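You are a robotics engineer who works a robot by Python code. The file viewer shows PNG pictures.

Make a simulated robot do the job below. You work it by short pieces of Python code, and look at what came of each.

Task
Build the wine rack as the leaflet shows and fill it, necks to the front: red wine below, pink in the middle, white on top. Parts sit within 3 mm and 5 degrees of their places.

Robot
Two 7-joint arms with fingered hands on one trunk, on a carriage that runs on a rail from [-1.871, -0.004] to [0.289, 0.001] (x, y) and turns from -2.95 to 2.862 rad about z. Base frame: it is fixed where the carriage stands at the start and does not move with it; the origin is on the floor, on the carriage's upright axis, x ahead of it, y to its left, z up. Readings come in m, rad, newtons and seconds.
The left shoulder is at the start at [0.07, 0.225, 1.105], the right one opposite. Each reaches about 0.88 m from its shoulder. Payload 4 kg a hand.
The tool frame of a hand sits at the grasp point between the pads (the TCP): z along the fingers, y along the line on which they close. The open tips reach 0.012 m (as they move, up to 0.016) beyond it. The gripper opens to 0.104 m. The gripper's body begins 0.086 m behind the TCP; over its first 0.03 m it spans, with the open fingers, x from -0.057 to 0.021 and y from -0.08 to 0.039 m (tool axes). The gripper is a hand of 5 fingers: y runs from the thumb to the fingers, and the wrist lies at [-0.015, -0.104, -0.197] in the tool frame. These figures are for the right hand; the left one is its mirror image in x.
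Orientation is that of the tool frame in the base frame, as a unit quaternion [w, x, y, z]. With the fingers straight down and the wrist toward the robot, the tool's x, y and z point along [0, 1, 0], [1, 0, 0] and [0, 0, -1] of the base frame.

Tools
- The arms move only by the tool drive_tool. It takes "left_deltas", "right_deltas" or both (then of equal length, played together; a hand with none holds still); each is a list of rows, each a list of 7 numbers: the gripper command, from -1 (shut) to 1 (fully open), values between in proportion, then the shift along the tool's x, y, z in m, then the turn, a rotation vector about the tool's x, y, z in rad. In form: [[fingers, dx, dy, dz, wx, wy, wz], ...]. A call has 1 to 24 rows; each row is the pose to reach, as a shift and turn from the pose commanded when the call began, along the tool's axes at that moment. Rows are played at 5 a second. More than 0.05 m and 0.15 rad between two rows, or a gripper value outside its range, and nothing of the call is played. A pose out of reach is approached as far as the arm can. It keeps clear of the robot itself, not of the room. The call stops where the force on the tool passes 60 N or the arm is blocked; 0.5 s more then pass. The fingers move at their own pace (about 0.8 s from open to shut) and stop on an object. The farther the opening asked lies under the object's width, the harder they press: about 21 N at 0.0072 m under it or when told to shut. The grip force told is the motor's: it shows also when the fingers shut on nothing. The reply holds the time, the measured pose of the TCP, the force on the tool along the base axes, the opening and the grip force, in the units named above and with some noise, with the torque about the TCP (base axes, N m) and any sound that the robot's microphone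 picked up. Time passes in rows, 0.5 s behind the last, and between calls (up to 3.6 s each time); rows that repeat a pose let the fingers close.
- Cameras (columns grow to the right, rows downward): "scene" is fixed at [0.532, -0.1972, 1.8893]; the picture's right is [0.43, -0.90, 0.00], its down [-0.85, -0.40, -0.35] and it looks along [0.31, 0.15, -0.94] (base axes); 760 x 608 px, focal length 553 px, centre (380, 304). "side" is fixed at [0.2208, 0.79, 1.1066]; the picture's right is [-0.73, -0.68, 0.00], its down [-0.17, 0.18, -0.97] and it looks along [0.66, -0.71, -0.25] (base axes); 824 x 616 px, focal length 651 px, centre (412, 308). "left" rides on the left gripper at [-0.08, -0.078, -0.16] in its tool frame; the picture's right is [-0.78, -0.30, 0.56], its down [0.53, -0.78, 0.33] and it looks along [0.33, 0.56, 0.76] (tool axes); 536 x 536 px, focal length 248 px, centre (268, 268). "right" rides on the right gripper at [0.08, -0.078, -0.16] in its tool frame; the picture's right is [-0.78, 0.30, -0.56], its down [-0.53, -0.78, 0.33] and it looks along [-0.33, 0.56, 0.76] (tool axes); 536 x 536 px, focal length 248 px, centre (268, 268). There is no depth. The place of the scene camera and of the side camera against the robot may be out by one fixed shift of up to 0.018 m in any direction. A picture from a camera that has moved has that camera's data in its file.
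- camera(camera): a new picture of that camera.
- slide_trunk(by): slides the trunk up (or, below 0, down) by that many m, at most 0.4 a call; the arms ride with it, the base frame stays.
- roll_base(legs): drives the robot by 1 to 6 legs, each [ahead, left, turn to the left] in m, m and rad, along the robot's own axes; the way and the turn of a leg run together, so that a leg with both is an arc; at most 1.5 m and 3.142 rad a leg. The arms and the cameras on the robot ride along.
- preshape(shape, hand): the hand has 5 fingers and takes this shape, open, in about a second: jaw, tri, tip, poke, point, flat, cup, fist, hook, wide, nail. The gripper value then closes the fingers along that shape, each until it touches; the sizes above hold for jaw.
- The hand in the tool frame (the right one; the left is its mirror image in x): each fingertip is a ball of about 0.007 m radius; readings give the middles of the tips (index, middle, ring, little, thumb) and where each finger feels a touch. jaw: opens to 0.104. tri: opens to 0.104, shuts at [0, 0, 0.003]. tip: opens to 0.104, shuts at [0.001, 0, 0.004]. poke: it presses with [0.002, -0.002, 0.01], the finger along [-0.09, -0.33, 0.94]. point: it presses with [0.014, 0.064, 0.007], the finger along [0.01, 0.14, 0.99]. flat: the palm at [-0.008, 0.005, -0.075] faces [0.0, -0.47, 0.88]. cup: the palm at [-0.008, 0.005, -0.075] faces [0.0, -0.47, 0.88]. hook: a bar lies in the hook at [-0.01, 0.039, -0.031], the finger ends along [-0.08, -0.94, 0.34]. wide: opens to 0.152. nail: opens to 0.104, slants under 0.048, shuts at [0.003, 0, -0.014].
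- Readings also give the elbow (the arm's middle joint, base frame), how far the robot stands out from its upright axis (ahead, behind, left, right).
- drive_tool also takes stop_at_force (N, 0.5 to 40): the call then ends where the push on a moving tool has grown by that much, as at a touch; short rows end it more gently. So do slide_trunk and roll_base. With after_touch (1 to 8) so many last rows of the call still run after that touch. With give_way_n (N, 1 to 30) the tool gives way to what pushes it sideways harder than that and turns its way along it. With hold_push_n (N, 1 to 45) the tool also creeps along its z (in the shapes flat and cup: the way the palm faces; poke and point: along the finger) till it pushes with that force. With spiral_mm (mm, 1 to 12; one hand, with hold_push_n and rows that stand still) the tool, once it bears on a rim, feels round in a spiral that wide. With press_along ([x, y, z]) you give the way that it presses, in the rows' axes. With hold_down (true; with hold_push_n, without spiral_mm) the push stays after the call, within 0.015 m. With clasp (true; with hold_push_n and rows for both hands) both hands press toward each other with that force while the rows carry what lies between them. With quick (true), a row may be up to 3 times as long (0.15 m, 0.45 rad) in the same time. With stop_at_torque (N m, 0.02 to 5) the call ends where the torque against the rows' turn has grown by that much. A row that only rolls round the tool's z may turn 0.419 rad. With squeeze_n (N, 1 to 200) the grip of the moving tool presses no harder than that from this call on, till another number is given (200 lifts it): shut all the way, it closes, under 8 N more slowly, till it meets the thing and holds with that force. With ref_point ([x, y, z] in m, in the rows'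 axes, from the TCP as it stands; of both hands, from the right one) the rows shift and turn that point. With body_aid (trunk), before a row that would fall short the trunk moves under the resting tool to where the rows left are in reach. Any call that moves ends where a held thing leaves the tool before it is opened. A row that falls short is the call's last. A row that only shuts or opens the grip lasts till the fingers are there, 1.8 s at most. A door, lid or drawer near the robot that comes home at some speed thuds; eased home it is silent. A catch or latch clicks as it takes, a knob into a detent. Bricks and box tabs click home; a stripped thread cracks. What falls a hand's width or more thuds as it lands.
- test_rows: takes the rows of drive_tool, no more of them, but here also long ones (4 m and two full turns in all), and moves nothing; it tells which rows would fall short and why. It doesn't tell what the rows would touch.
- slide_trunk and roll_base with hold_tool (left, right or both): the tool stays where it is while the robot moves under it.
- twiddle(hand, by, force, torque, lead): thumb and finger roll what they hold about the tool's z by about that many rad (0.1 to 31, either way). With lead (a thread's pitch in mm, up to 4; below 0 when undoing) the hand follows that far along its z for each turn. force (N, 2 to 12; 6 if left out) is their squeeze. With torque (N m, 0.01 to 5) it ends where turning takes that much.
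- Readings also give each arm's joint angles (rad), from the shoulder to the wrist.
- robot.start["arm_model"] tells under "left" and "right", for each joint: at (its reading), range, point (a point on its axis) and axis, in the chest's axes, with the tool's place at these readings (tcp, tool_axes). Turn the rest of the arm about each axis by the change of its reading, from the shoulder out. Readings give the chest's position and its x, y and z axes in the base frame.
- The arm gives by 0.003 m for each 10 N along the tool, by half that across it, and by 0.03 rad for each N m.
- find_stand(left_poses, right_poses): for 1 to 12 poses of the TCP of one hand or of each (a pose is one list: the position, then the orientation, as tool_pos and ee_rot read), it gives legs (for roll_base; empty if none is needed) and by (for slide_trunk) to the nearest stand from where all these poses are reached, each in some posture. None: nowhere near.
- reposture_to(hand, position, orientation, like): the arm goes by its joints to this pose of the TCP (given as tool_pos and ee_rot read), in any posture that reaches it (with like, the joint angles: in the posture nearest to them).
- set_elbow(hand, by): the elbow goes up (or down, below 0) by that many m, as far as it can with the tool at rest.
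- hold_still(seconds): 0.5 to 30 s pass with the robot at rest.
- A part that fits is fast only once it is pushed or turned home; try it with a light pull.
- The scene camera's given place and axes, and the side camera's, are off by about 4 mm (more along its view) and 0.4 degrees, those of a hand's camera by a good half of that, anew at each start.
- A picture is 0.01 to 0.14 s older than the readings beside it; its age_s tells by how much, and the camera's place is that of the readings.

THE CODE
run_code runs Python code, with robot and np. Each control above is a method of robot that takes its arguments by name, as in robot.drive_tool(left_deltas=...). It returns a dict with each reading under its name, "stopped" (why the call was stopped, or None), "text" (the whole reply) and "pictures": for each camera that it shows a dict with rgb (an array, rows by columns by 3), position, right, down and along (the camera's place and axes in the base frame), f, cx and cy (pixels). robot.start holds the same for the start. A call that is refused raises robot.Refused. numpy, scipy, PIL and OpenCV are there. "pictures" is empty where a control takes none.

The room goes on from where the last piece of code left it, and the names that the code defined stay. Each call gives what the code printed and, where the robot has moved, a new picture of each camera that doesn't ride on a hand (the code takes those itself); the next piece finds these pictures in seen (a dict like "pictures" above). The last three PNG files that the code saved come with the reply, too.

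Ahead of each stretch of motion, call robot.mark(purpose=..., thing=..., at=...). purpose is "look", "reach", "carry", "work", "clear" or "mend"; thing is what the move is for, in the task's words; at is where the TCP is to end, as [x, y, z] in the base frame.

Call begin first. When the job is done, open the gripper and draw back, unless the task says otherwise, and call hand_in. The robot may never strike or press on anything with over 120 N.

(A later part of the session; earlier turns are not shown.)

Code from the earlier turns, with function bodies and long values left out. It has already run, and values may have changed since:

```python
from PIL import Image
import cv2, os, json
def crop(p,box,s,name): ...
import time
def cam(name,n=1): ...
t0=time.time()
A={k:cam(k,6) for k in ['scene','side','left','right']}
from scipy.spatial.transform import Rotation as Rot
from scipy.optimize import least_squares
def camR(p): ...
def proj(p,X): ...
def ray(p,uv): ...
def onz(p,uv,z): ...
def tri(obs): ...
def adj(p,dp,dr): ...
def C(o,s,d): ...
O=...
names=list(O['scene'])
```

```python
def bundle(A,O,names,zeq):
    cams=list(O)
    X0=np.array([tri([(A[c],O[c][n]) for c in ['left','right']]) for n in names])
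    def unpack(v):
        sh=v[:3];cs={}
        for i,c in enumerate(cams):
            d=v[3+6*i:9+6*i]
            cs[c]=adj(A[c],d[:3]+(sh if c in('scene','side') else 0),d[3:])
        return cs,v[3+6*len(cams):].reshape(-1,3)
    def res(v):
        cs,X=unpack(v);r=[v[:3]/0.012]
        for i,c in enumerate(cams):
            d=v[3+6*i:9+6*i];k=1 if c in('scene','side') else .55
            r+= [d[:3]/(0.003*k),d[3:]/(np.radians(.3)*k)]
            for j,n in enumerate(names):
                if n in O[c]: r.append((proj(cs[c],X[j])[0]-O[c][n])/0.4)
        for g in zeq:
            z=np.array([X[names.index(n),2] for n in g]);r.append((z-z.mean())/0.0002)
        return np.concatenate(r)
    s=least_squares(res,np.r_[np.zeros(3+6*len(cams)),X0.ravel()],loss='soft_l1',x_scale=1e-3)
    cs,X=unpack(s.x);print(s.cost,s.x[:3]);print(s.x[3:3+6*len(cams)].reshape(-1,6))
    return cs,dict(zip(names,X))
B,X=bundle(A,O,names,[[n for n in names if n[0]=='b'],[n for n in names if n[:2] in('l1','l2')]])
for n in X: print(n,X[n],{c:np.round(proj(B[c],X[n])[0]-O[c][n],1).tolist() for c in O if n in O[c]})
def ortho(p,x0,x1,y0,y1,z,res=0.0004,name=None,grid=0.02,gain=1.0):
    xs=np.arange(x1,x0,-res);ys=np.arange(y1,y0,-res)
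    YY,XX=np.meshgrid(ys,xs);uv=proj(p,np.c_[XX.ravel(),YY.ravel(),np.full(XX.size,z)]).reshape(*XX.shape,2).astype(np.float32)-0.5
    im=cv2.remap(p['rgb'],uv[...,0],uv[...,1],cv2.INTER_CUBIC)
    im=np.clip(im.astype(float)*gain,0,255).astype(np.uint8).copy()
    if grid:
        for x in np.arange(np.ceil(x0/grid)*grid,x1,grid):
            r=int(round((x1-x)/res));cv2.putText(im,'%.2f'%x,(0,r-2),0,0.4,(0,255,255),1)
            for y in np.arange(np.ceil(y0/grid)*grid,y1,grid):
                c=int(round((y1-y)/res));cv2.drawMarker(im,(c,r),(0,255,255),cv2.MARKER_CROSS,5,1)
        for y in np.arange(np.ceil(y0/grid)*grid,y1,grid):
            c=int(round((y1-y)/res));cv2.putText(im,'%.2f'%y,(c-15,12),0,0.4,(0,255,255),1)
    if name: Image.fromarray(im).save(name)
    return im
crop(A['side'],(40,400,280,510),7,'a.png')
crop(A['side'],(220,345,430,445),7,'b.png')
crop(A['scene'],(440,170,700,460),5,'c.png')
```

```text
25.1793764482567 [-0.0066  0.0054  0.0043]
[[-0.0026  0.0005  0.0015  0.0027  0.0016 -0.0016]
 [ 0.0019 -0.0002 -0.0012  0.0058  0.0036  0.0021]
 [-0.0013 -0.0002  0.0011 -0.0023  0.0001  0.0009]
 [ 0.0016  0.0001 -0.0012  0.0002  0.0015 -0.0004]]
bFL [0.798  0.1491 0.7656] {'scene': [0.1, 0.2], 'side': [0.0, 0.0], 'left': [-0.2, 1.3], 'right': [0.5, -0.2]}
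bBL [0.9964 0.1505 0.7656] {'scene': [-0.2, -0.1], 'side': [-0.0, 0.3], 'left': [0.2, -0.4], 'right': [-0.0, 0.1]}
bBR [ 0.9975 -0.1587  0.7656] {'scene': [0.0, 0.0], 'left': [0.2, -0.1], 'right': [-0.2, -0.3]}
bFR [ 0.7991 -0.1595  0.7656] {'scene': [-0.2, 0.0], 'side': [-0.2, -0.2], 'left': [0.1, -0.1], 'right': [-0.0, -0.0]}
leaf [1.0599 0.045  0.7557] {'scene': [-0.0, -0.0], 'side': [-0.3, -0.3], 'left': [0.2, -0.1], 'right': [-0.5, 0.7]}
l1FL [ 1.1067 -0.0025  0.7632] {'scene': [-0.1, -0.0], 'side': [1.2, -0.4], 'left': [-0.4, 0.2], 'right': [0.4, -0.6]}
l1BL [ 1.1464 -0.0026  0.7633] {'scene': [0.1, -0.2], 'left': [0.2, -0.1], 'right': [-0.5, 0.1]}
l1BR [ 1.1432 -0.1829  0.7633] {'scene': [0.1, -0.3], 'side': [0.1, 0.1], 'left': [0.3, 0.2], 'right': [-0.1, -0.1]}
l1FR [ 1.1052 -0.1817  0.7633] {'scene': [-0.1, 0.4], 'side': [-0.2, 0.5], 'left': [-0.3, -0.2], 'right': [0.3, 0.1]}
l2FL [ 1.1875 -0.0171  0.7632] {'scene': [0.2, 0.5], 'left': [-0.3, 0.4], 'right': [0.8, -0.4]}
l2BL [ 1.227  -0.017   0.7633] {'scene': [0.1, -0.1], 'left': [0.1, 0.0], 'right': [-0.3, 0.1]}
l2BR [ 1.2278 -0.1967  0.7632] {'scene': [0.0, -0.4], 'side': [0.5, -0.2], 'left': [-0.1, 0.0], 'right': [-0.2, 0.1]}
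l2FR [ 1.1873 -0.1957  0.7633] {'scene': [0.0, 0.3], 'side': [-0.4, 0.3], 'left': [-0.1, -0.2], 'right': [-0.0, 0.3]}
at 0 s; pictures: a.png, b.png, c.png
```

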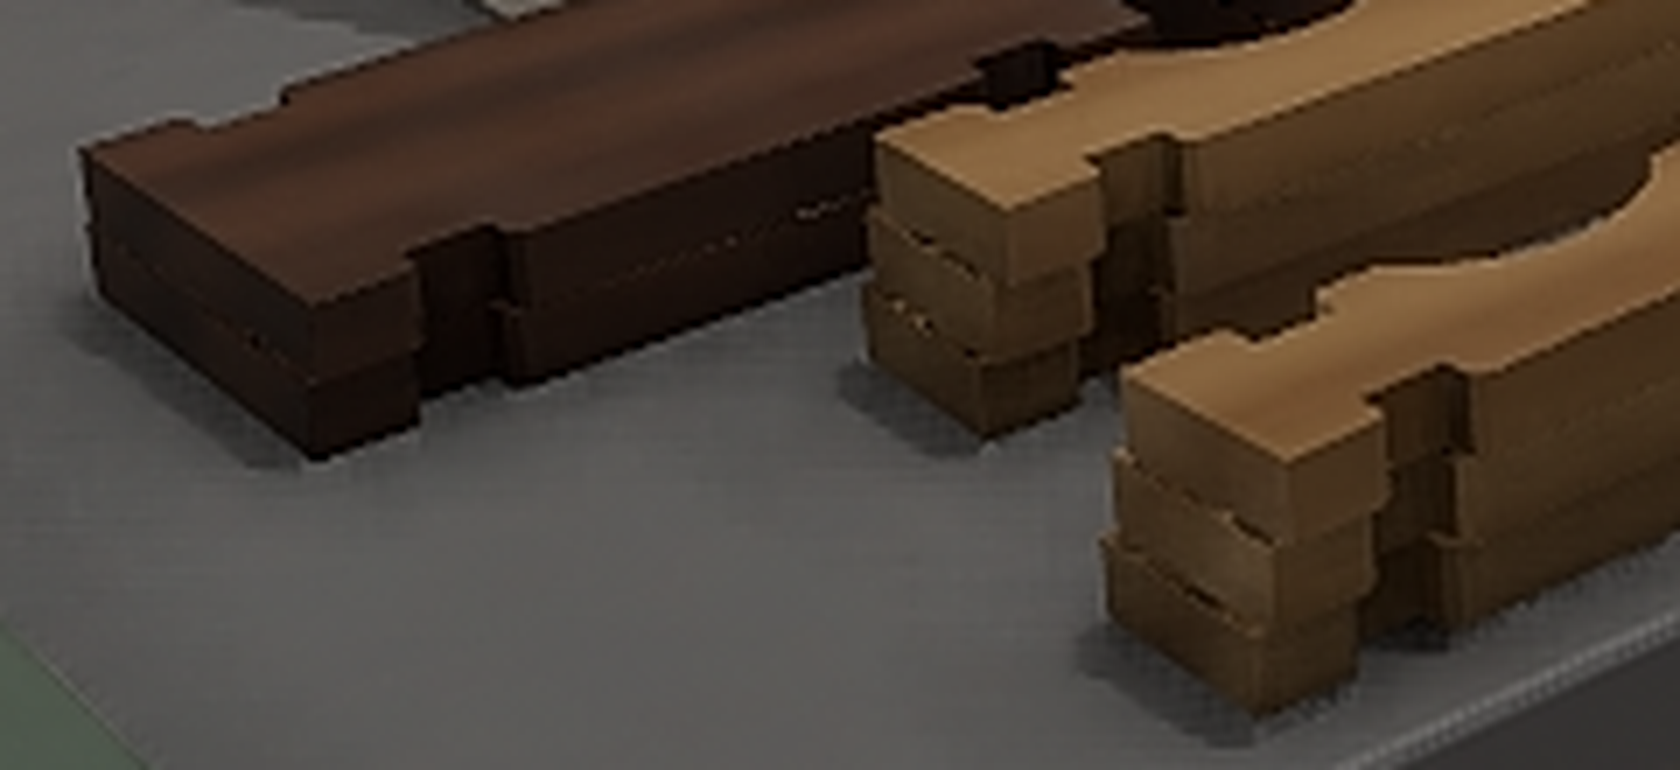

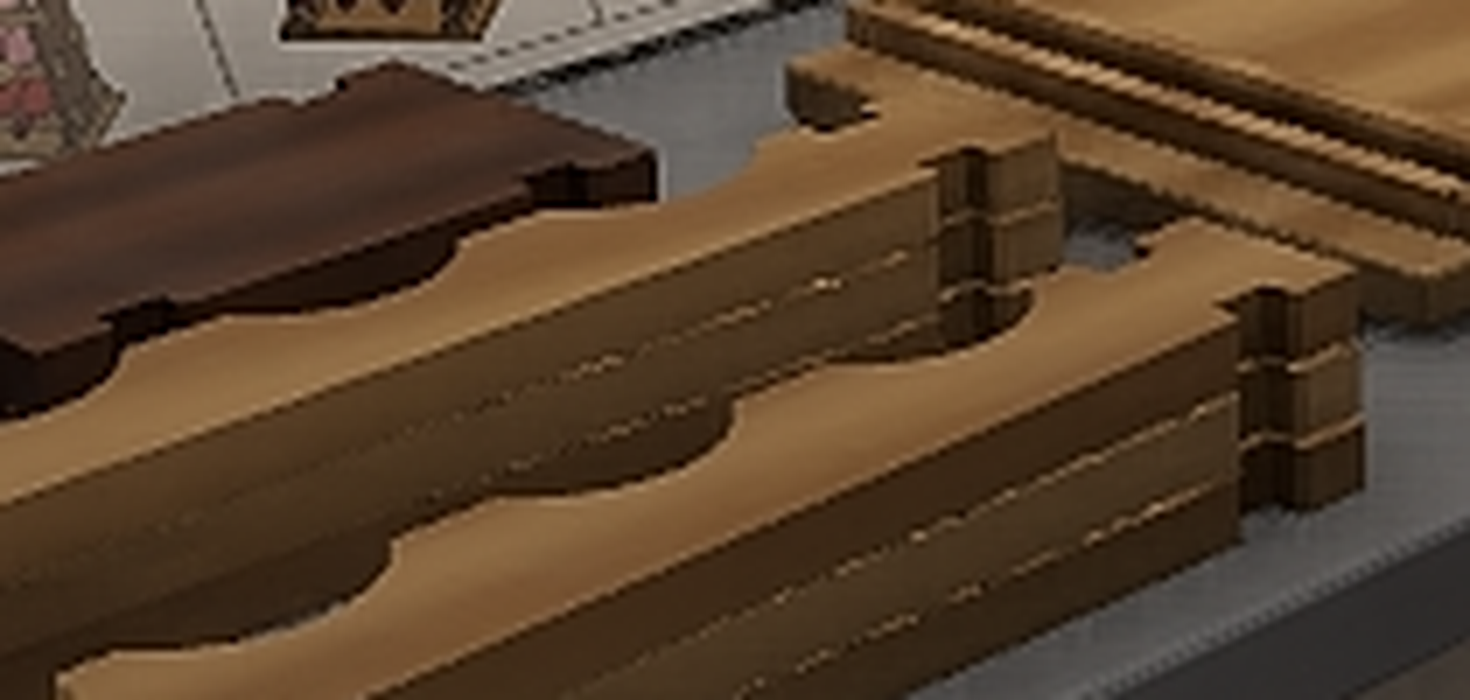

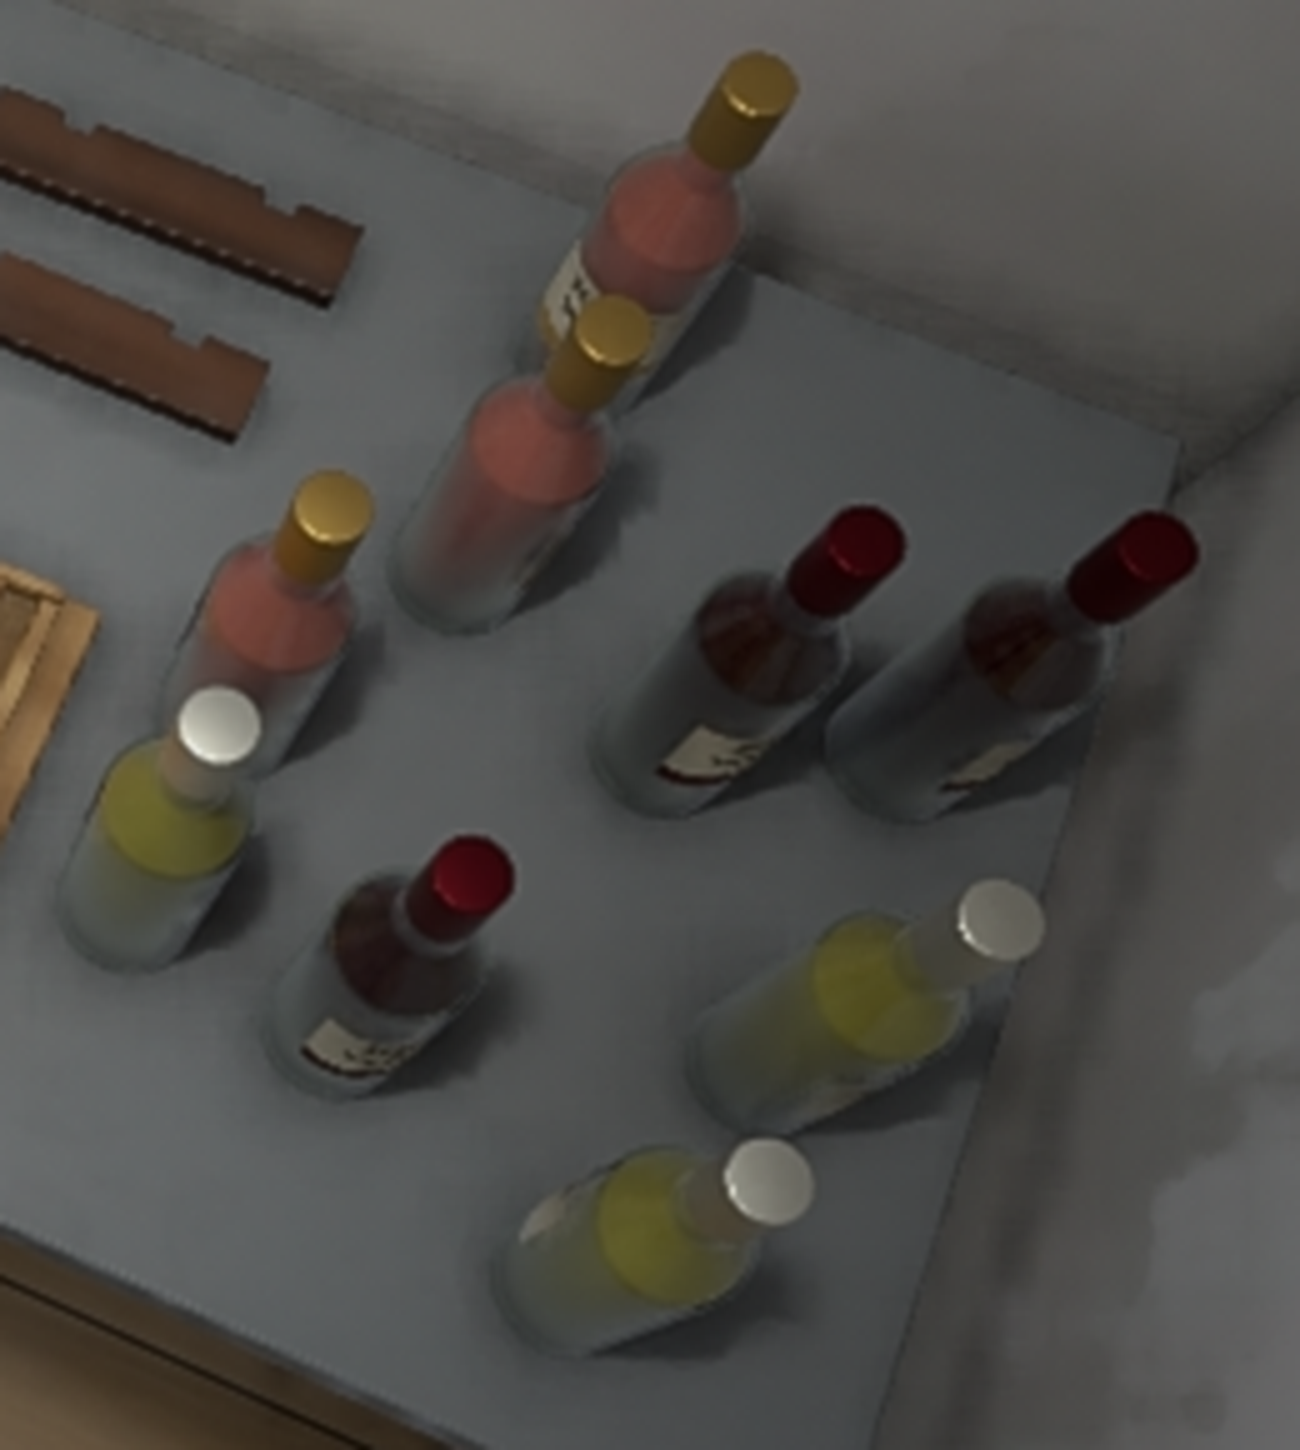

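```python
O['scene'].update(C((130,150),6,dict(tAFL=(200,247),tABL=(316,68),tBFL=(613,410),tBBR=(1072,358),tBFR=(962,555),r2FL=(248,466),r2BL=(307,380),r2BR=(995,662),r2FR=(940,765),r1FL=(58,688),r1BL=(115,595),r1BR=(829,875),r1FR=(773,978))))
O['side'].update(C((40,400),7,dict(tAFL=(312,306),tABL=(80,150),r2FL=(1008,210),r2BL=(875,133),r1FL=(1288,463),r1BL=(1122,373))))
O['side'].update(C((220,345),7,dict(tBFL=(38,356),tBFR=(657,150),tBBR=(395,60),r2FR=(1056,130),r1FR=(1358,268),r1BR=(1205,218))))
O['right'].update(C((0,0),5,dict(tBFR=(340,247),tBBR=(484,185),r2FR=(270,362),r2BR=(353,320),r1BR=(97,378))))
O['left'].update(C((200,40),5,dict(tBBR=(272,786),r2BR=(390,885),r1BR=(432,1053))))
def bundle(A,O,names,zeq):
    cams=list(O)
    X0=np.array([tri([(A[c],O[c][n]) for c in cams if n in O[c]]) for n in names])
    def unpack(v):
        sh=v[:3];cs={}
        for i,c in enumerate(cams):
            d=v[3+6*i:9+6*i]
            cs[c]=adj(A[c],d[:3]+(sh if c in('scene','side') else 0),d[3:])
        return cs,v[3+6*len(cams):].reshape(-1,3)
    def res(v):
        cs,X=unpack(v);r=[v[:3]/0.012]
        for i,c in enumerate(cams):
            d=v[3+6*i:9+6*i];k=1 if c in('scene','side') else .55
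            r+= [d[:3]/(0.003*k),d[3:]/(np.radians(.3)*k)]
            idx=[j for j,n in enumerate(names) if n in O[c]]
            r.append(((proj(cs[c],X[idx])-np.array([O[c][names[j]] for j in idx]))/0.4).ravel())
        for g in zeq:
            z=np.array([X[names.index(n),2] for n in g]);r.append((z-z.mean())/0.0002)
        return np.concatenate(r)
    s=least_squares(res,np.r_[np.zeros(3+6*len(cams)),X0.ravel()],loss='soft_l1',x_scale=1e-3)
    cs,X=unpack(s.x);print(s.cost,s.x[:3]);print(s.x[3:3+6*len(cams)].reshape(-1,6))
    return cs,dict(zip(names,X))
names=list(O['scene'])
B,X=bundle(A,O,names,[[n for n in names if n[0]==k] for k in 'brt']+[[n for n in names if n[:2] in('l1','l2')]])
for n in X: print(n,X[n],{c:np.round(proj(B[c],X[n])[0]-O[c][n],1).tolist() for c in O if n in O[c]})
ortho(B['scene'],0.76,0.94,0.18,0.54,X['r1FL'][2],0.00025,'a.png',gain=1.3)
ortho(B['scene'],0.92,1.08,0.18,0.60,X['tAFL'][2],0.0003,'b.png',gain=2);
```

```text
36.98035766498877 [-0.0064  0.0069  0.0043]
[[-0.0029  0.0006  0.0017  0.0022  0.0019 -0.0016]
 [ 0.0021 -0.0002 -0.0013  0.0055  0.0031  0.0009]
 [-0.0009 -0.0003  0.0002 -0.0021 -0.0004  0.0013]
 [ 0.0011  0.0002 -0.0003  0.0014  0.0021 -0.    ]]
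bFL [0.7975 0.15   0.7661] {'scene': [-0.0, 0.1], 'side': [0.1, -0.0], 'left': [-0.6, 1.7], 'right': [0.5, -0.0]}
bBL [0.9958 0.1512 0.7662] {'scene': [-0.2, -0.2], 'side': [0.0, 0.3], 'left': [0.0, -0.2], 'right': [0.0, 0.2]}
bBR [ 0.9969 -0.1579  0.7661] {'scene': [0.1, 0.0], 'left': [0.2, -0.0], 'right': [-0.2, -0.3]}
bFR [ 0.7986 -0.1587  0.7661] {'scene': [-0.1, 0.0], 'side': [-0.2, -0.3], 'left': [0.2, 0.1], 'right': [-0.0, -0.0]}
leaf [1.0591 0.0456 0.7563] {'scene': [0.0, -0.0], 'side': [-0.2, -0.3], 'left': [0.1, -0.0], 'right': [-0.4, 0.8]}
l1FL [ 1.1058 -0.0018  0.7639] {'scene': [-0.1, -0.0], 'side': [1.2, -0.5], 'left': [-0.6, 0.3], 'right': [0.5, -0.5]}
l1BL [ 1.1454 -0.0019  0.764 ] {'scene': [0.1, -0.2], 'left': [0.1, -0.0], 'right': [-0.4, 0.2]}
l1BR [ 1.1421 -0.182   0.764 ] {'scene': [0.1, -0.3], 'side': [0.0, 0.1], 'left': [0.3, 0.2], 'right': [-0.1, -0.1]}
l1FR [ 1.1042 -0.1808  0.764 ] {'scene': [-0.1, 0.5], 'side': [-0.2, 0.4], 'left': [-0.3, -0.3], 'right': [0.3, 0.1]}
l2FL [ 1.1864 -0.0164  0.764 ] {'scene': [0.2, 0.5], 'left': [-0.3, 0.4], 'right': [0.8, -0.4]}
l2BL [ 1.2258 -0.0163  0.764 ] {'scene': [0.1, -0.1], 'left': [0.0, 0.1], 'right': [-0.2, 0.2]}
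l2BR [ 1.2266 -0.1958  0.764 ] {'scene': [-0.0, -0.4], 'side': [0.5, -0.2], 'left': [-0.1, -0.0], 'right': [-0.2, 0.1]}
l2FR [ 1.1862 -0.1948  0.7641] {'scene': [0.0, 0.3], 'side': [-0.4, 0.3], 'left': [-0.1, -0.2], 'right': [-0.0, 0.3]}
tAFL [0.9331 0.5621 0.7797] {'scene': [0.0, 0.2], 'side': [-0.1, -0.1]}
tABL [1.0224 0.5657 0.7797] {'scene': [-0.1, -0.1], 'side': [0.0, 0.0]}
tBFL [0.9396 0.3812 0.7797] {'scene': [-0.0, -0.1], 'side': [0.0, 0.0]}
tBBR [1.0331 0.2335 0.7797] {'scene': [-0.1, -0.0], 'side': [-0.0, -0.0], 'left': [0.5, -0.4], 'right': [-0.2, -0.1]}
tBFR [0.9431 0.2311 0.7797] {'scene': [0.5, -0.5], 'side': [0.0, 0.1], 'right': [-0.5, 0.2]}
r2FL [0.8548 0.4841 0.7945] {'scene': [0.0, 0.5], 'side': [-0.1, -0.2]}
r2BL [0.8968 0.4848 0.7945] {'scene': [-0.0, -0.2], 'side': [0.1, 0.1]}
r2BR [0.902  0.1947 0.7945] {'scene': [-0.2, 0.3], 'left': [-0.0, -0.0], 'right': [0.3, -0.3]}
r2FR [0.859  0.1937 0.7945] {'scene': [-0.0, -0.2], 'side': [0.5, 0.3], 'right': [0.2, -0.7]}
r1FL [0.7494 0.4982 0.7945] {'scene': [-0.0, 0.1], 'side': [-0.1, -0.1]}
r1BL [0.7905 0.5005 0.7945] {'scene': [0.1, -0.2], 'side': [0.1, 0.2]}
r1BR [0.8037 0.2088 0.7945] {'scene': [-0.1, 0.4], 'side': [-0.7, -0.2], 'left': [0.7, -0.1], 'right': [-0.1, 0.1]}
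r1FR [0.7625 0.208  0.7945] {'scene': [0.0, -0.1], 'side': [0.1, 0.1]}
at 0 s; pictures: a.png, b.png
```

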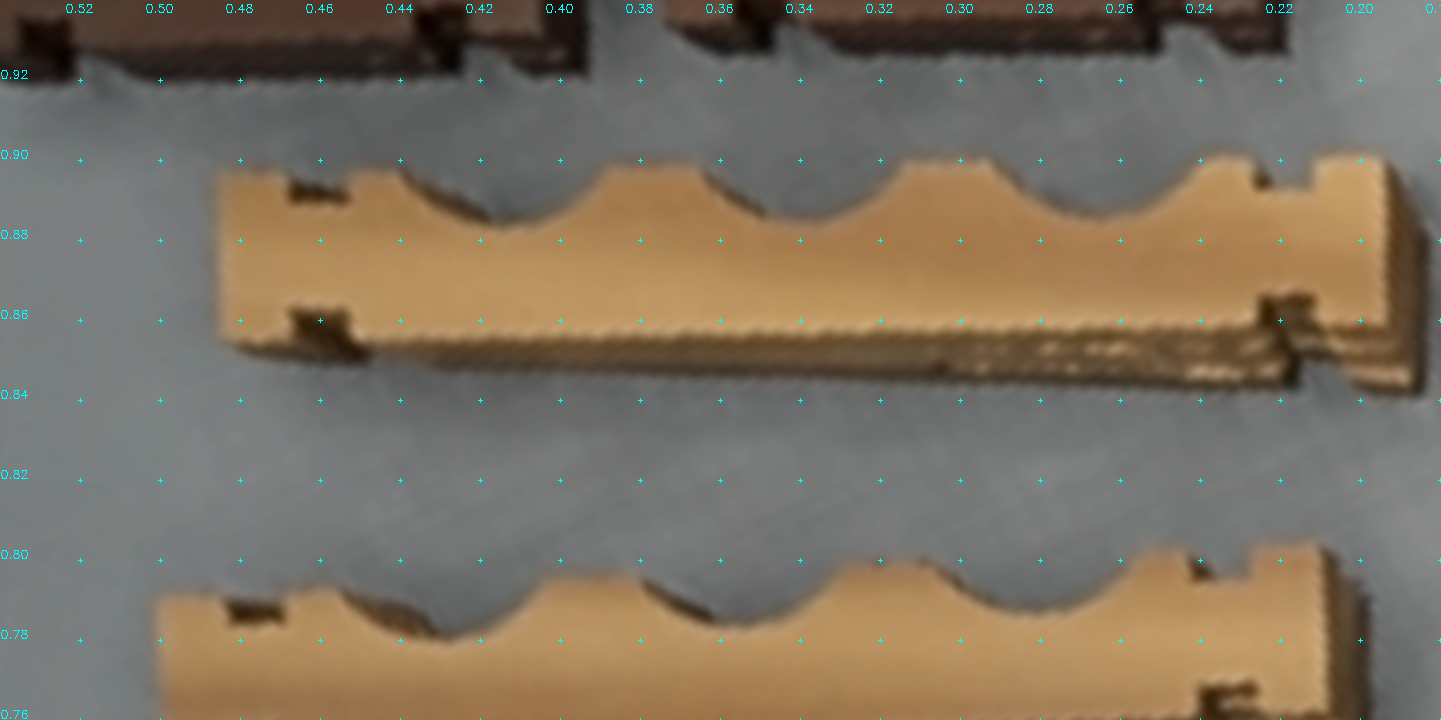

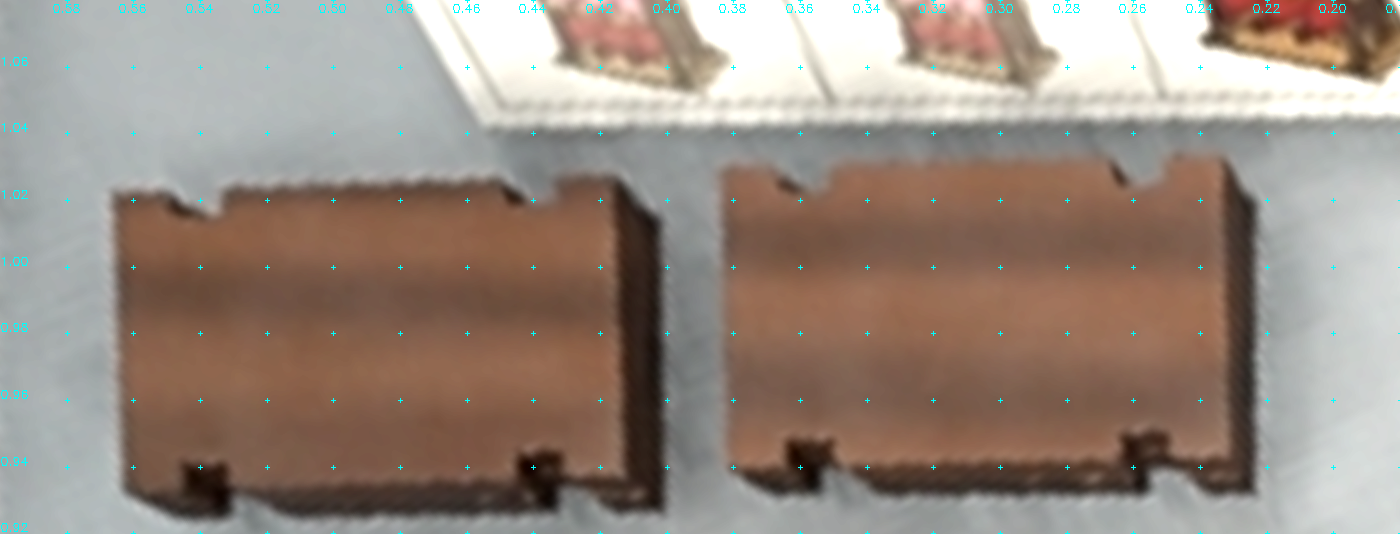

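```python
crop(A['side'],(400,175,640,345),6,'a.png')
ortho(B['scene'],0.78,1.02,-0.18,0.17,0.776,0.00025,'b.png',gain=1.3);
caps=C((440,170),5,dict(P3=(759,85),P2=(613,331),P1=(333,507),W1=(220,725),R1=(474,873),R2=(866,542),R3=(1158,547),W2=(1001,919),W3=(769,1181)))
sd=dict(P3=(424,192),P2=(461,195),P1=(484,201),W1=(523,204),R1=(557,202),W2=(573,194))
for k in sd: print(k,tri([(B['scene'],caps[k]),(B['side'],sd[k])]))
for n,uv in dict(tabFL=(99,258),tabFR=(606,489),tabBR=(677,258),tabBL=(228,75)).items(): print(n,onz(B['scene'],uv,0.7495))
print('wall floor',onz(B['scene'],(530,490),0),onz(B['scene'],(483,606),0))
```

```text
P3 [ 1.2096 -0.3085  0.9865]
P2 [ 1.0874 -0.2911  0.9876]
P1 [ 0.9774 -0.2236  0.9874]
W1 [ 0.8835 -0.2169  0.9884]
R1 [ 0.8714 -0.3149  0.9858]
W2 [ 0.9313 -0.4815  0.9869]
tabFL [0.7337 0.6199 0.7495]
tabFR [ 0.741  -0.5737  0.7495]
tabBR [ 1.2902 -0.5721  0.7495]
tabBL [1.3119 0.6207 0.7495]
wall floor [ 0.7763 -0.6028  0.    ] [ 0.4    -0.5869  0.    ]
at 0 s; pictures: a.png, b.png
```

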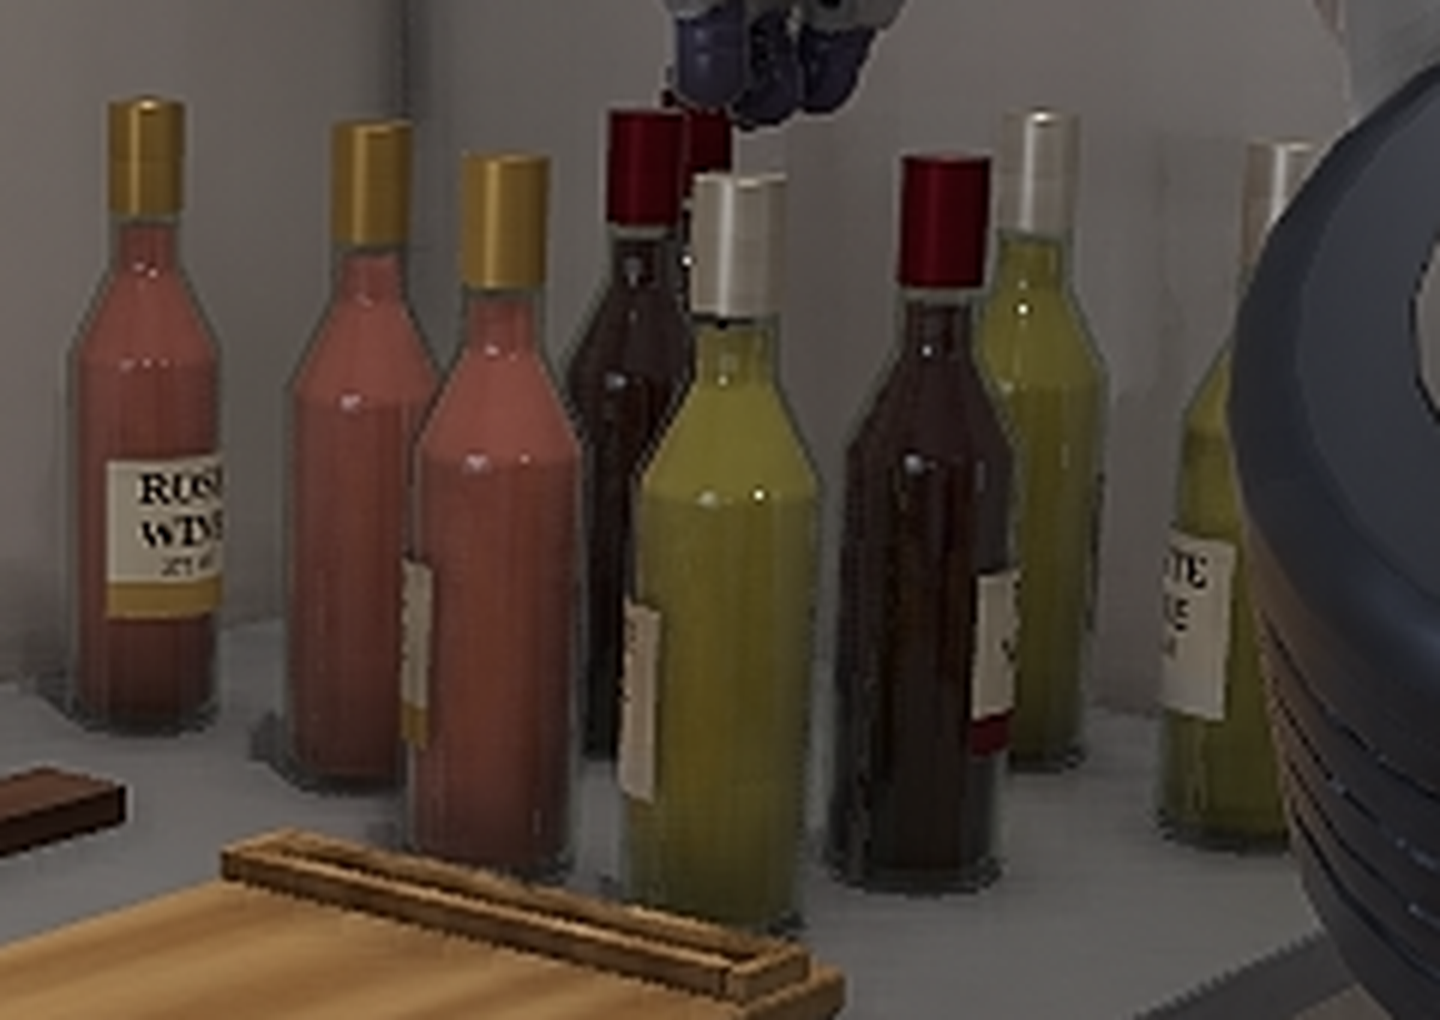

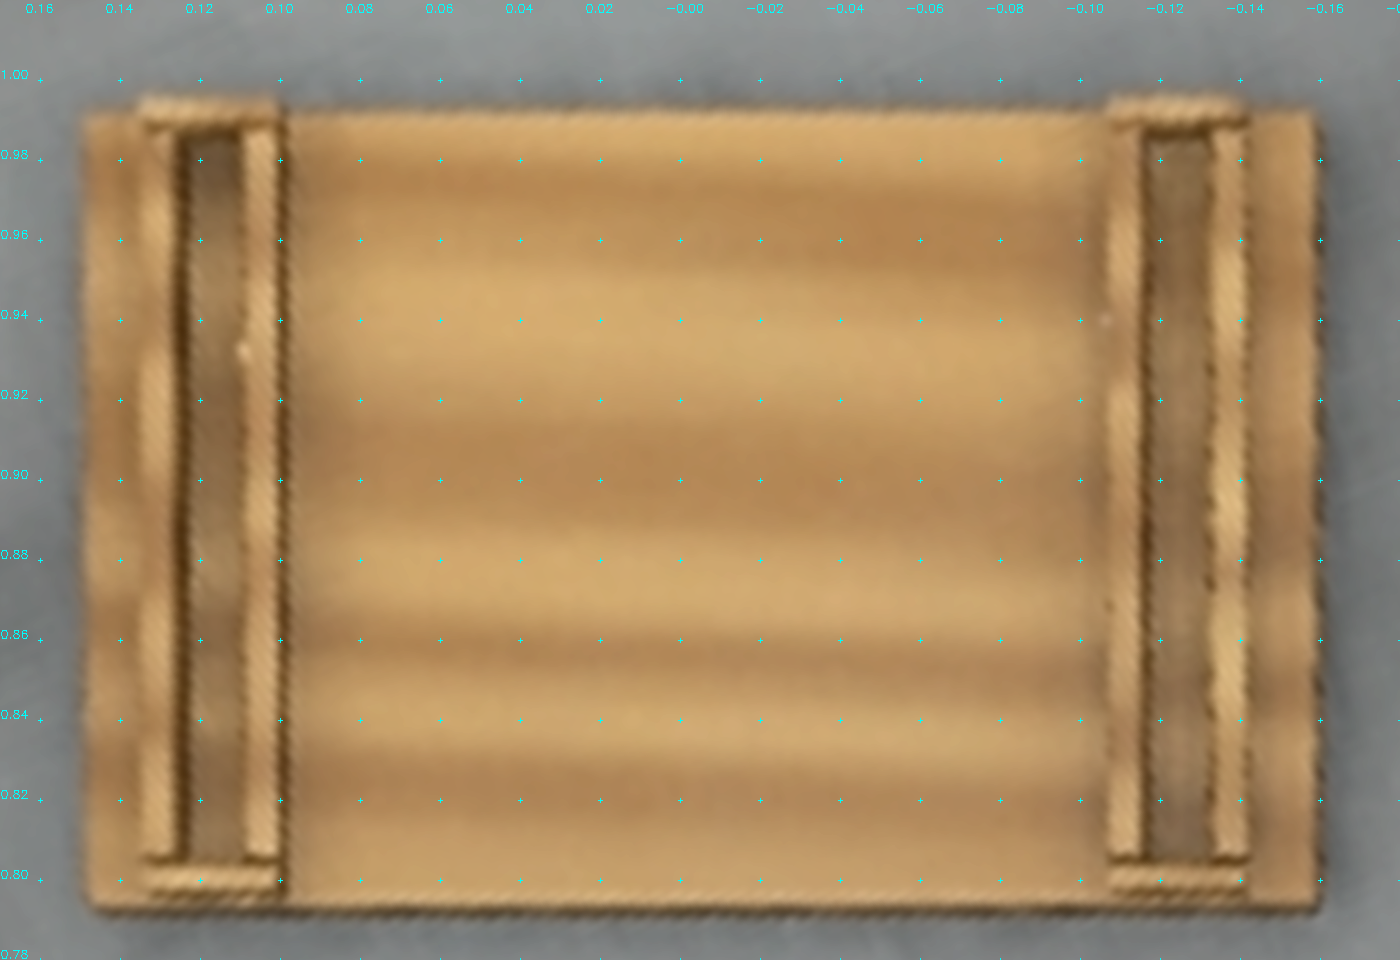

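```python
AM=robot.start['arm_model']
def q2R(q): return Rot.from_quat([q[1],q[2],q[3],q[0]]).as_matrix()
def R2q(R):
    q=Rot.from_matrix(R).as_quat(); return [float(q[3]),float(q[0]),float(q[1]),float(q[2])]
def T(R,p):
    M=np.eye(4);M[:3,:3]=R;M[:3,3]=p;return M
def inv(M): return T(M[:3,:3].T,-M[:3,:3].T@M[:3,3])
def app(M,X): return np.asarray(X)@M[:3,:3].T+M[:3,3]
def rv(v): return Rot.from_rotvec(v).as_matrix()
def Rx(a): return rv([a,0,0])
def Ry(a): return rv([0,a,0])
def Rz(a): return rv([0,0,a])
def orth(M):
    U,S,Vt=np.linalg.svd(M); return U@Vt
KM={}
for h in AM:
    m=AM[h];ax=np.array(m['axis']);ax/=np.linalg.norm(ax,axis=1)[:,None]
    K=[np.array([[0,-a[2],a[1]],[a[2],0,-a[0]],[-a[1],a[0],0]]) for a in ax]
    KM[h]=dict(at=np.array(m['at']),rng=np.array(m['range']),pt=np.array(m['point']),ax=ax,K=K,K2=[k@k for k in K],tool=T(orth(np.array(m['tool_axes']).T),m['tcp']))
def fk(h,q,chest):
    m=KM[h];R=chest[:3,:3].copy();p=chest[:3,3].copy();P=np.zeros((7,3));Ax=np.zeros((7,3));d=q-m['at'];s=np.sin(d);c=np.cos(d)
    for i in range(7):
        P[i]=R@m['pt'][i]+p;Ax[i]=R@m['ax'][i]
        R=R@(np.eye(3)+s[i]*m['K'][i]+(1-c[i])*m['K2'][i]);p=P[i]-R@m['pt'][i]
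    return T(R,p)@m['tool'],P,Ax
def chestT(r): return T(orth(np.array(r['chest axes']).T),r['chest position'])
def toolT(r,h): return T(q2R(r[h+'_ee_rot']),r[h+'_tool_pos'])
S=robot.start
for h in KM:
    M,Pj,Ax=fk(h,np.array(S[h+'_joint angles']),chestT(S));print(h,M[:3,3],S[h+'_tool_pos']);print(Pj)
    M,Pj,Ax=fk(h,np.zeros(7),np.eye(4));print('zero');print(np.c_[Pj,Ax]);print(M)
def drawpts(p,X,box,s,name,rad=None,col=(0,255,0),gain=1.5):
    im=np.array(Image.fromarray(p['rgb']).crop(box).resize((int((box[2]-box[0])*s),int((box[3]-box[1])*s)),Image.LANCZOS))
    im=np.clip(im*float(gain),0,255).astype(np.uint8)
    uv=(proj(p,X)-box[:2])*s;d=(np.atleast_2d(X)-p['position'])@camR(p)[2]
    for i,u in enumerate(uv):
        if d[i]>0.02: cv2.circle(im,(int(u[0]),int(u[1])),2 if rad is None else int(rad[i]*p['f']/d[i]*s),col,1,cv2.LINE_AA)
    Image.fromarray(im).save(name)
g=np.array([[0,y,z] for y in np.arange(-0.12,0.081,0.02) for z in np.arange(-0.22,0.021,0.02)])
XL=app(toolT(S,'left'),np.array(S['left_fingertips']));XR=app(toolT(S,'right'),np.array(S['right_fingertips']))
drawpts(B['side'],np.r_[XL,XR],(480,0,824,380),4,'a.png',rad=[.007]*10,gain=2)
drawpts(B['scene'],np.r_[XL,XR],(0,310,480,608),3,'b.png',rad=[.007]*10)
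```

```text
left [0.5605 0.1613 1.0613] [0.5618, 0.1614, 1.0604]
[[0.0692 0.1542 1.1056]
 [0.0692 0.2242 1.1056]
 [0.1538 0.2749 1.0796]
 [0.3616 0.3825 1.0321]
 [0.4048 0.3206 1.104 ]
 [0.4561 0.1761 1.2585]
 [0.4892 0.1762 1.2146]]
zero
[[ 0.07    0.155   0.      0.     -1.      0.    ]
 [ 0.07    0.225   0.      1.      0.     -0.    ]
 [ 0.07    0.225  -0.102   0.     -0.      1.    ]
 [ 0.09    0.2251 -0.34    0.0001 -1.     -0.    ]
 [ 0.07    0.225  -0.4423 -0.0001  0.      1.    ]
 [ 0.07    0.225  -0.6599  0.0002 -1.     -0.    ]
 [ 0.07    0.225  -0.7149 -0.0001 -0.0001  1.    ]]
[[-0.0003  0.7987 -0.6017  0.0347]
 [ 1.      0.0003 -0.0001  0.21  ]
 [ 0.0001 -0.6017 -0.7987 -0.8803]
 [ 0.      0.      0.      1.    ]]
right [ 0.5193 -0.2322  1.0827] [0.521, -0.2324, 1.0831]
[[ 0.0692 -0.1558  1.1056]
 [ 0.0692 -0.2258  1.1056]
 [ 0.1339 -0.3043  1.0977]
 [ 0.2976 -0.4781  1.0915]
 [ 0.3468 -0.4109  1.1544]
 [ 0.4152 -0.247   1.2802]
 [ 0.4482 -0.247   1.2363]]
zero
[[ 0.07   -0.155   0.      0.     -1.      0.    ]
 [ 0.07   -0.225   0.     -1.      0.      0.0001]
 [ 0.07   -0.225  -0.102  -0.     -0.     -1.    ]
 [ 0.0899 -0.225  -0.34   -0.0001 -1.     -0.    ]
 [ 0.07   -0.2251 -0.4425  0.0001  0.     -1.    ]
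 [ 0.07   -0.2251 -0.6601 -0.0001 -1.     -0.0001]
 [ 0.07   -0.2251 -0.7151  0.0001  0.0002 -1.    ]]
[[ 0.0002  0.7987 -0.6017  0.0347]
 [ 1.     -0.0001  0.0002 -0.21  ]
 [ 0.0002 -0.6017 -0.7987 -0.8805]
 [ 0.      0.      0.      1.    ]]
at 0 s; pictures: a.png, b.png
```

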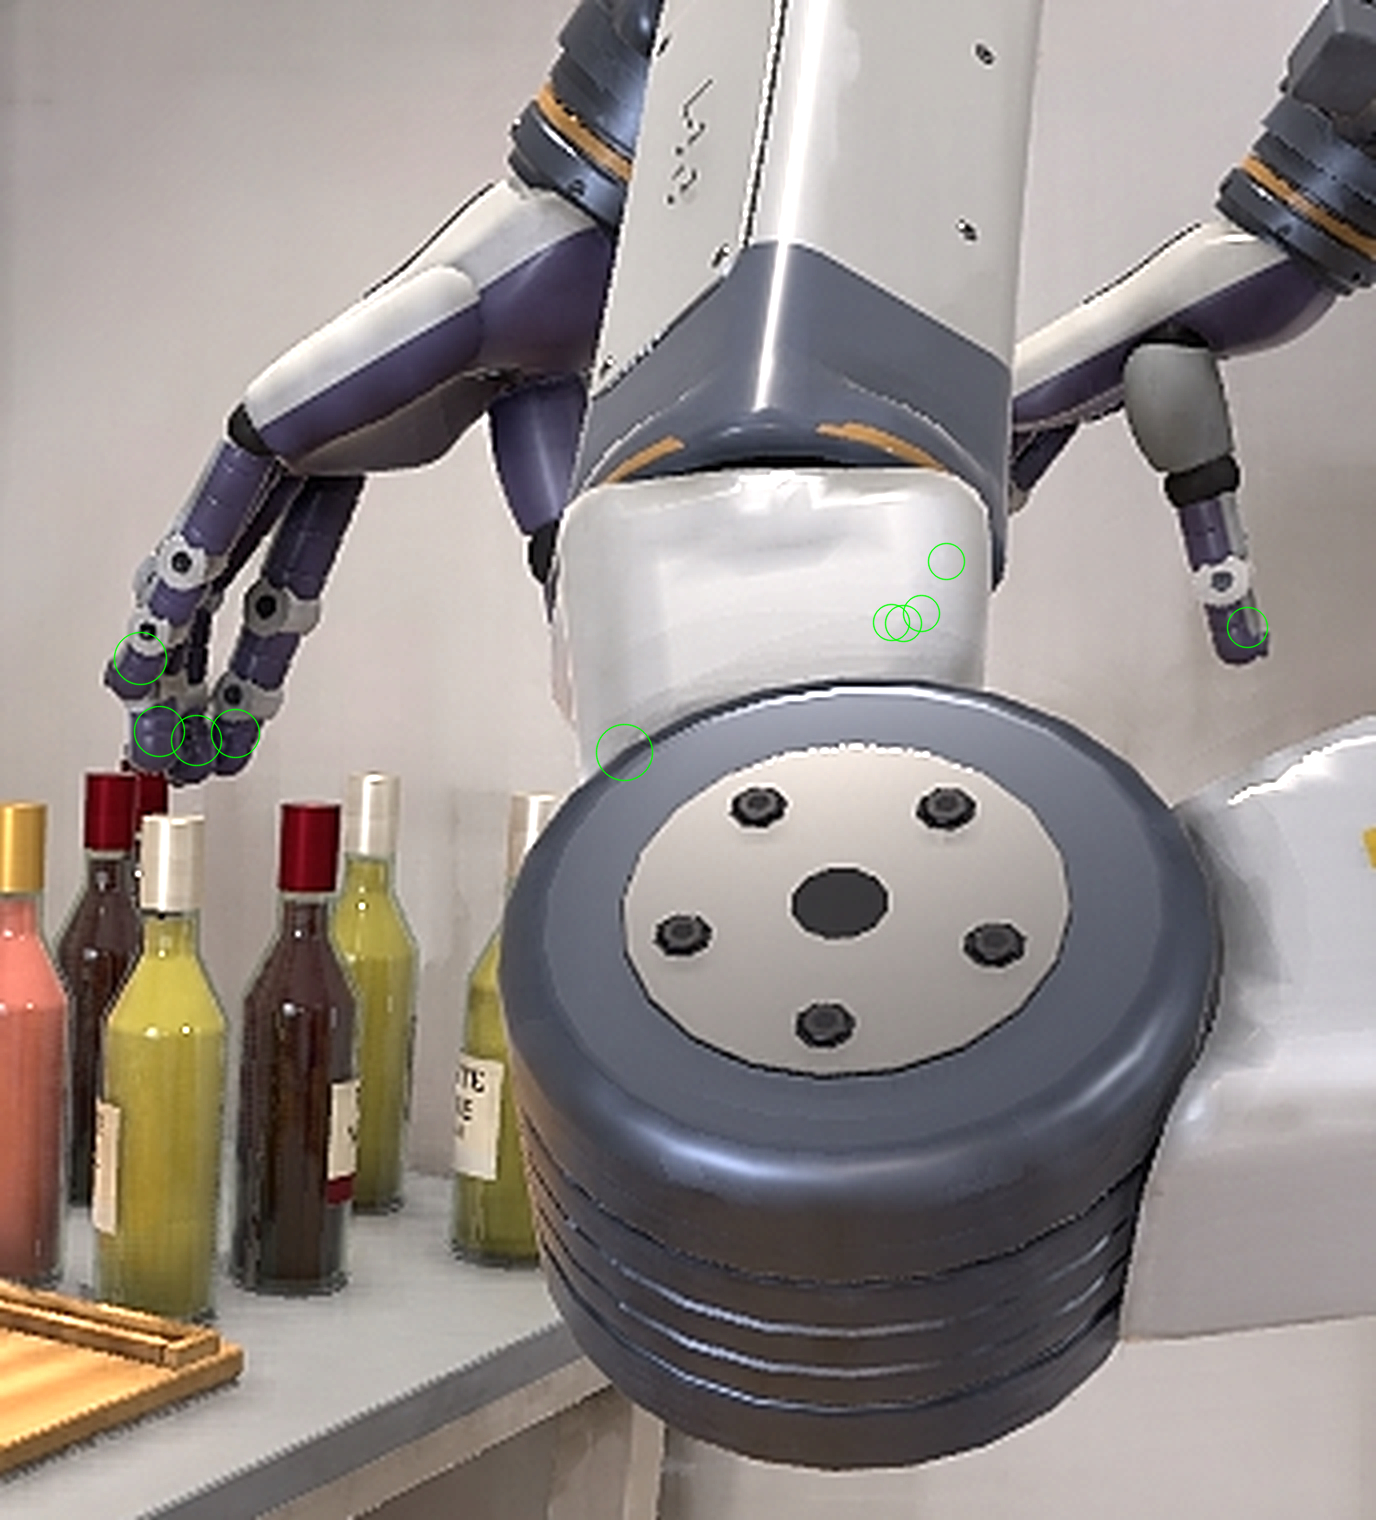

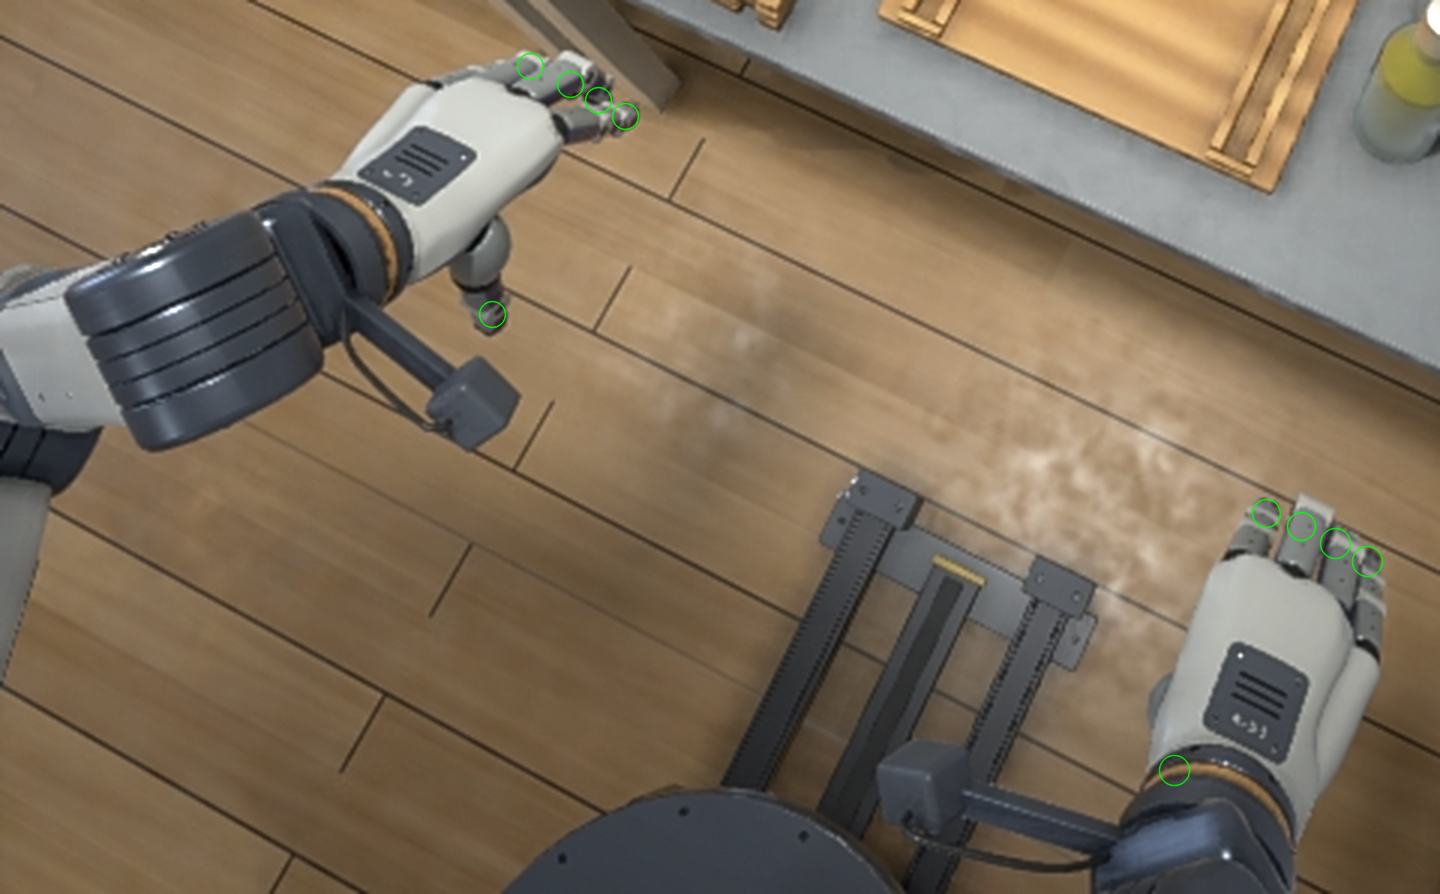

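```python
def planeview(p,M,a0,a1,b0,b1,res,name=None,grid=0.02,gain=1.0,ret=False):
    # plane frame M: image right = M x, image up = M y
    aa=np.arange(a0,a1,res);bb=np.arange(b1,b0,-res);AA,BB=np.meshgrid(aa,bb)
    uv=proj(p,app(M,np.c_[AA.ravel(),BB.ravel(),np.zeros(AA.size)])).reshape(*AA.shape,2).astype(np.float32)-0.5
    im=cv2.remap(p['rgb'],uv[...,0],uv[...,1],cv2.INTER_CUBIC);im=np.clip(im*float(gain),0,255).astype(np.uint8).copy()
    if grid:
        for b in np.arange(np.ceil(b0/grid)*grid,b1,grid):
            r=int(round((b1-b)/res));cv2.putText(im,'%.2f'%b,(0,r-2),0,0.4,(0,255,255),1)
            for a in np.arange(np.ceil(a0/grid)*grid,a1,grid):
                cv2.drawMarker(im,(int(round((a-a0)/res)),r),(0,255,255),cv2.MARKER_CROSS,5,1)
        for a in np.arange(np.ceil(a0/grid)*grid,a1,grid):
            cv2.putText(im,'%.2f'%a,(int(round((a-a0)/res))-15,12),0,0.4,(0,255,255),1)
    if name: Image.fromarray(im).save(name)
    return im
Myz=lambda x:T(np.array([[0,1,0],[0,0,-1],[-1,0,0]]).T.astype(float),[x,0,0])
i1=planeview(B['side'],toolT(S,'left')@Myz(0.0),-0.14,0.10,-0.03,0.22,0.0003,gain=2)
i2=planeview(B['side'],toolT(S,'right')@Myz(0.0),-0.14,0.10,-0.03,0.22,0.0003,gain=2)
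Image.fromarray(np.hstack([i1,i2])).save('a.png')
lf={n:tri([(B['scene'],a),(B['side'],b)]) for n,a,b in [('TL',(215+75/5,30+57/5),(40+53/4,175+117/4)),('TR',(215+1026/5,30+402/5),(40+1024/4,175+47/4)),('BR',(215+864/5,30+1031/5),(40+1260/4,175+653/4))]}
print(lf)
ex=lf['TR']-lf['TL'];ex/=np.linalg.norm(ex);ey=lf['TR']-lf['BR'];ey-=ex*(ey@ex);ey/=np.linalg.norm(ey)
ML=T(np.c_[ex,ey,np.cross(ex,ey)],lf['BR'])
ims=[planeview(B[c],ML,-0.115,0,0,0.11,0.00022,grid=0,gain=1.3) for c in ['side','right','scene']]
Image.fromarray(np.hstack(ims)).save('b.png')
planeview(B['side'],ML,-0.42,0,0,0.32,0.0003,'c.png',grid=0,gain=1.5);
```

```text
{'TL': array([1.2029, 0.4704, 1.0185]), 'TR': array([1.209 , 0.0483, 1.0185]), 'BR': array([1.0593, 0.0452, 0.7558])}
at 0 s; pictures: a.png, b.png, c.png
```

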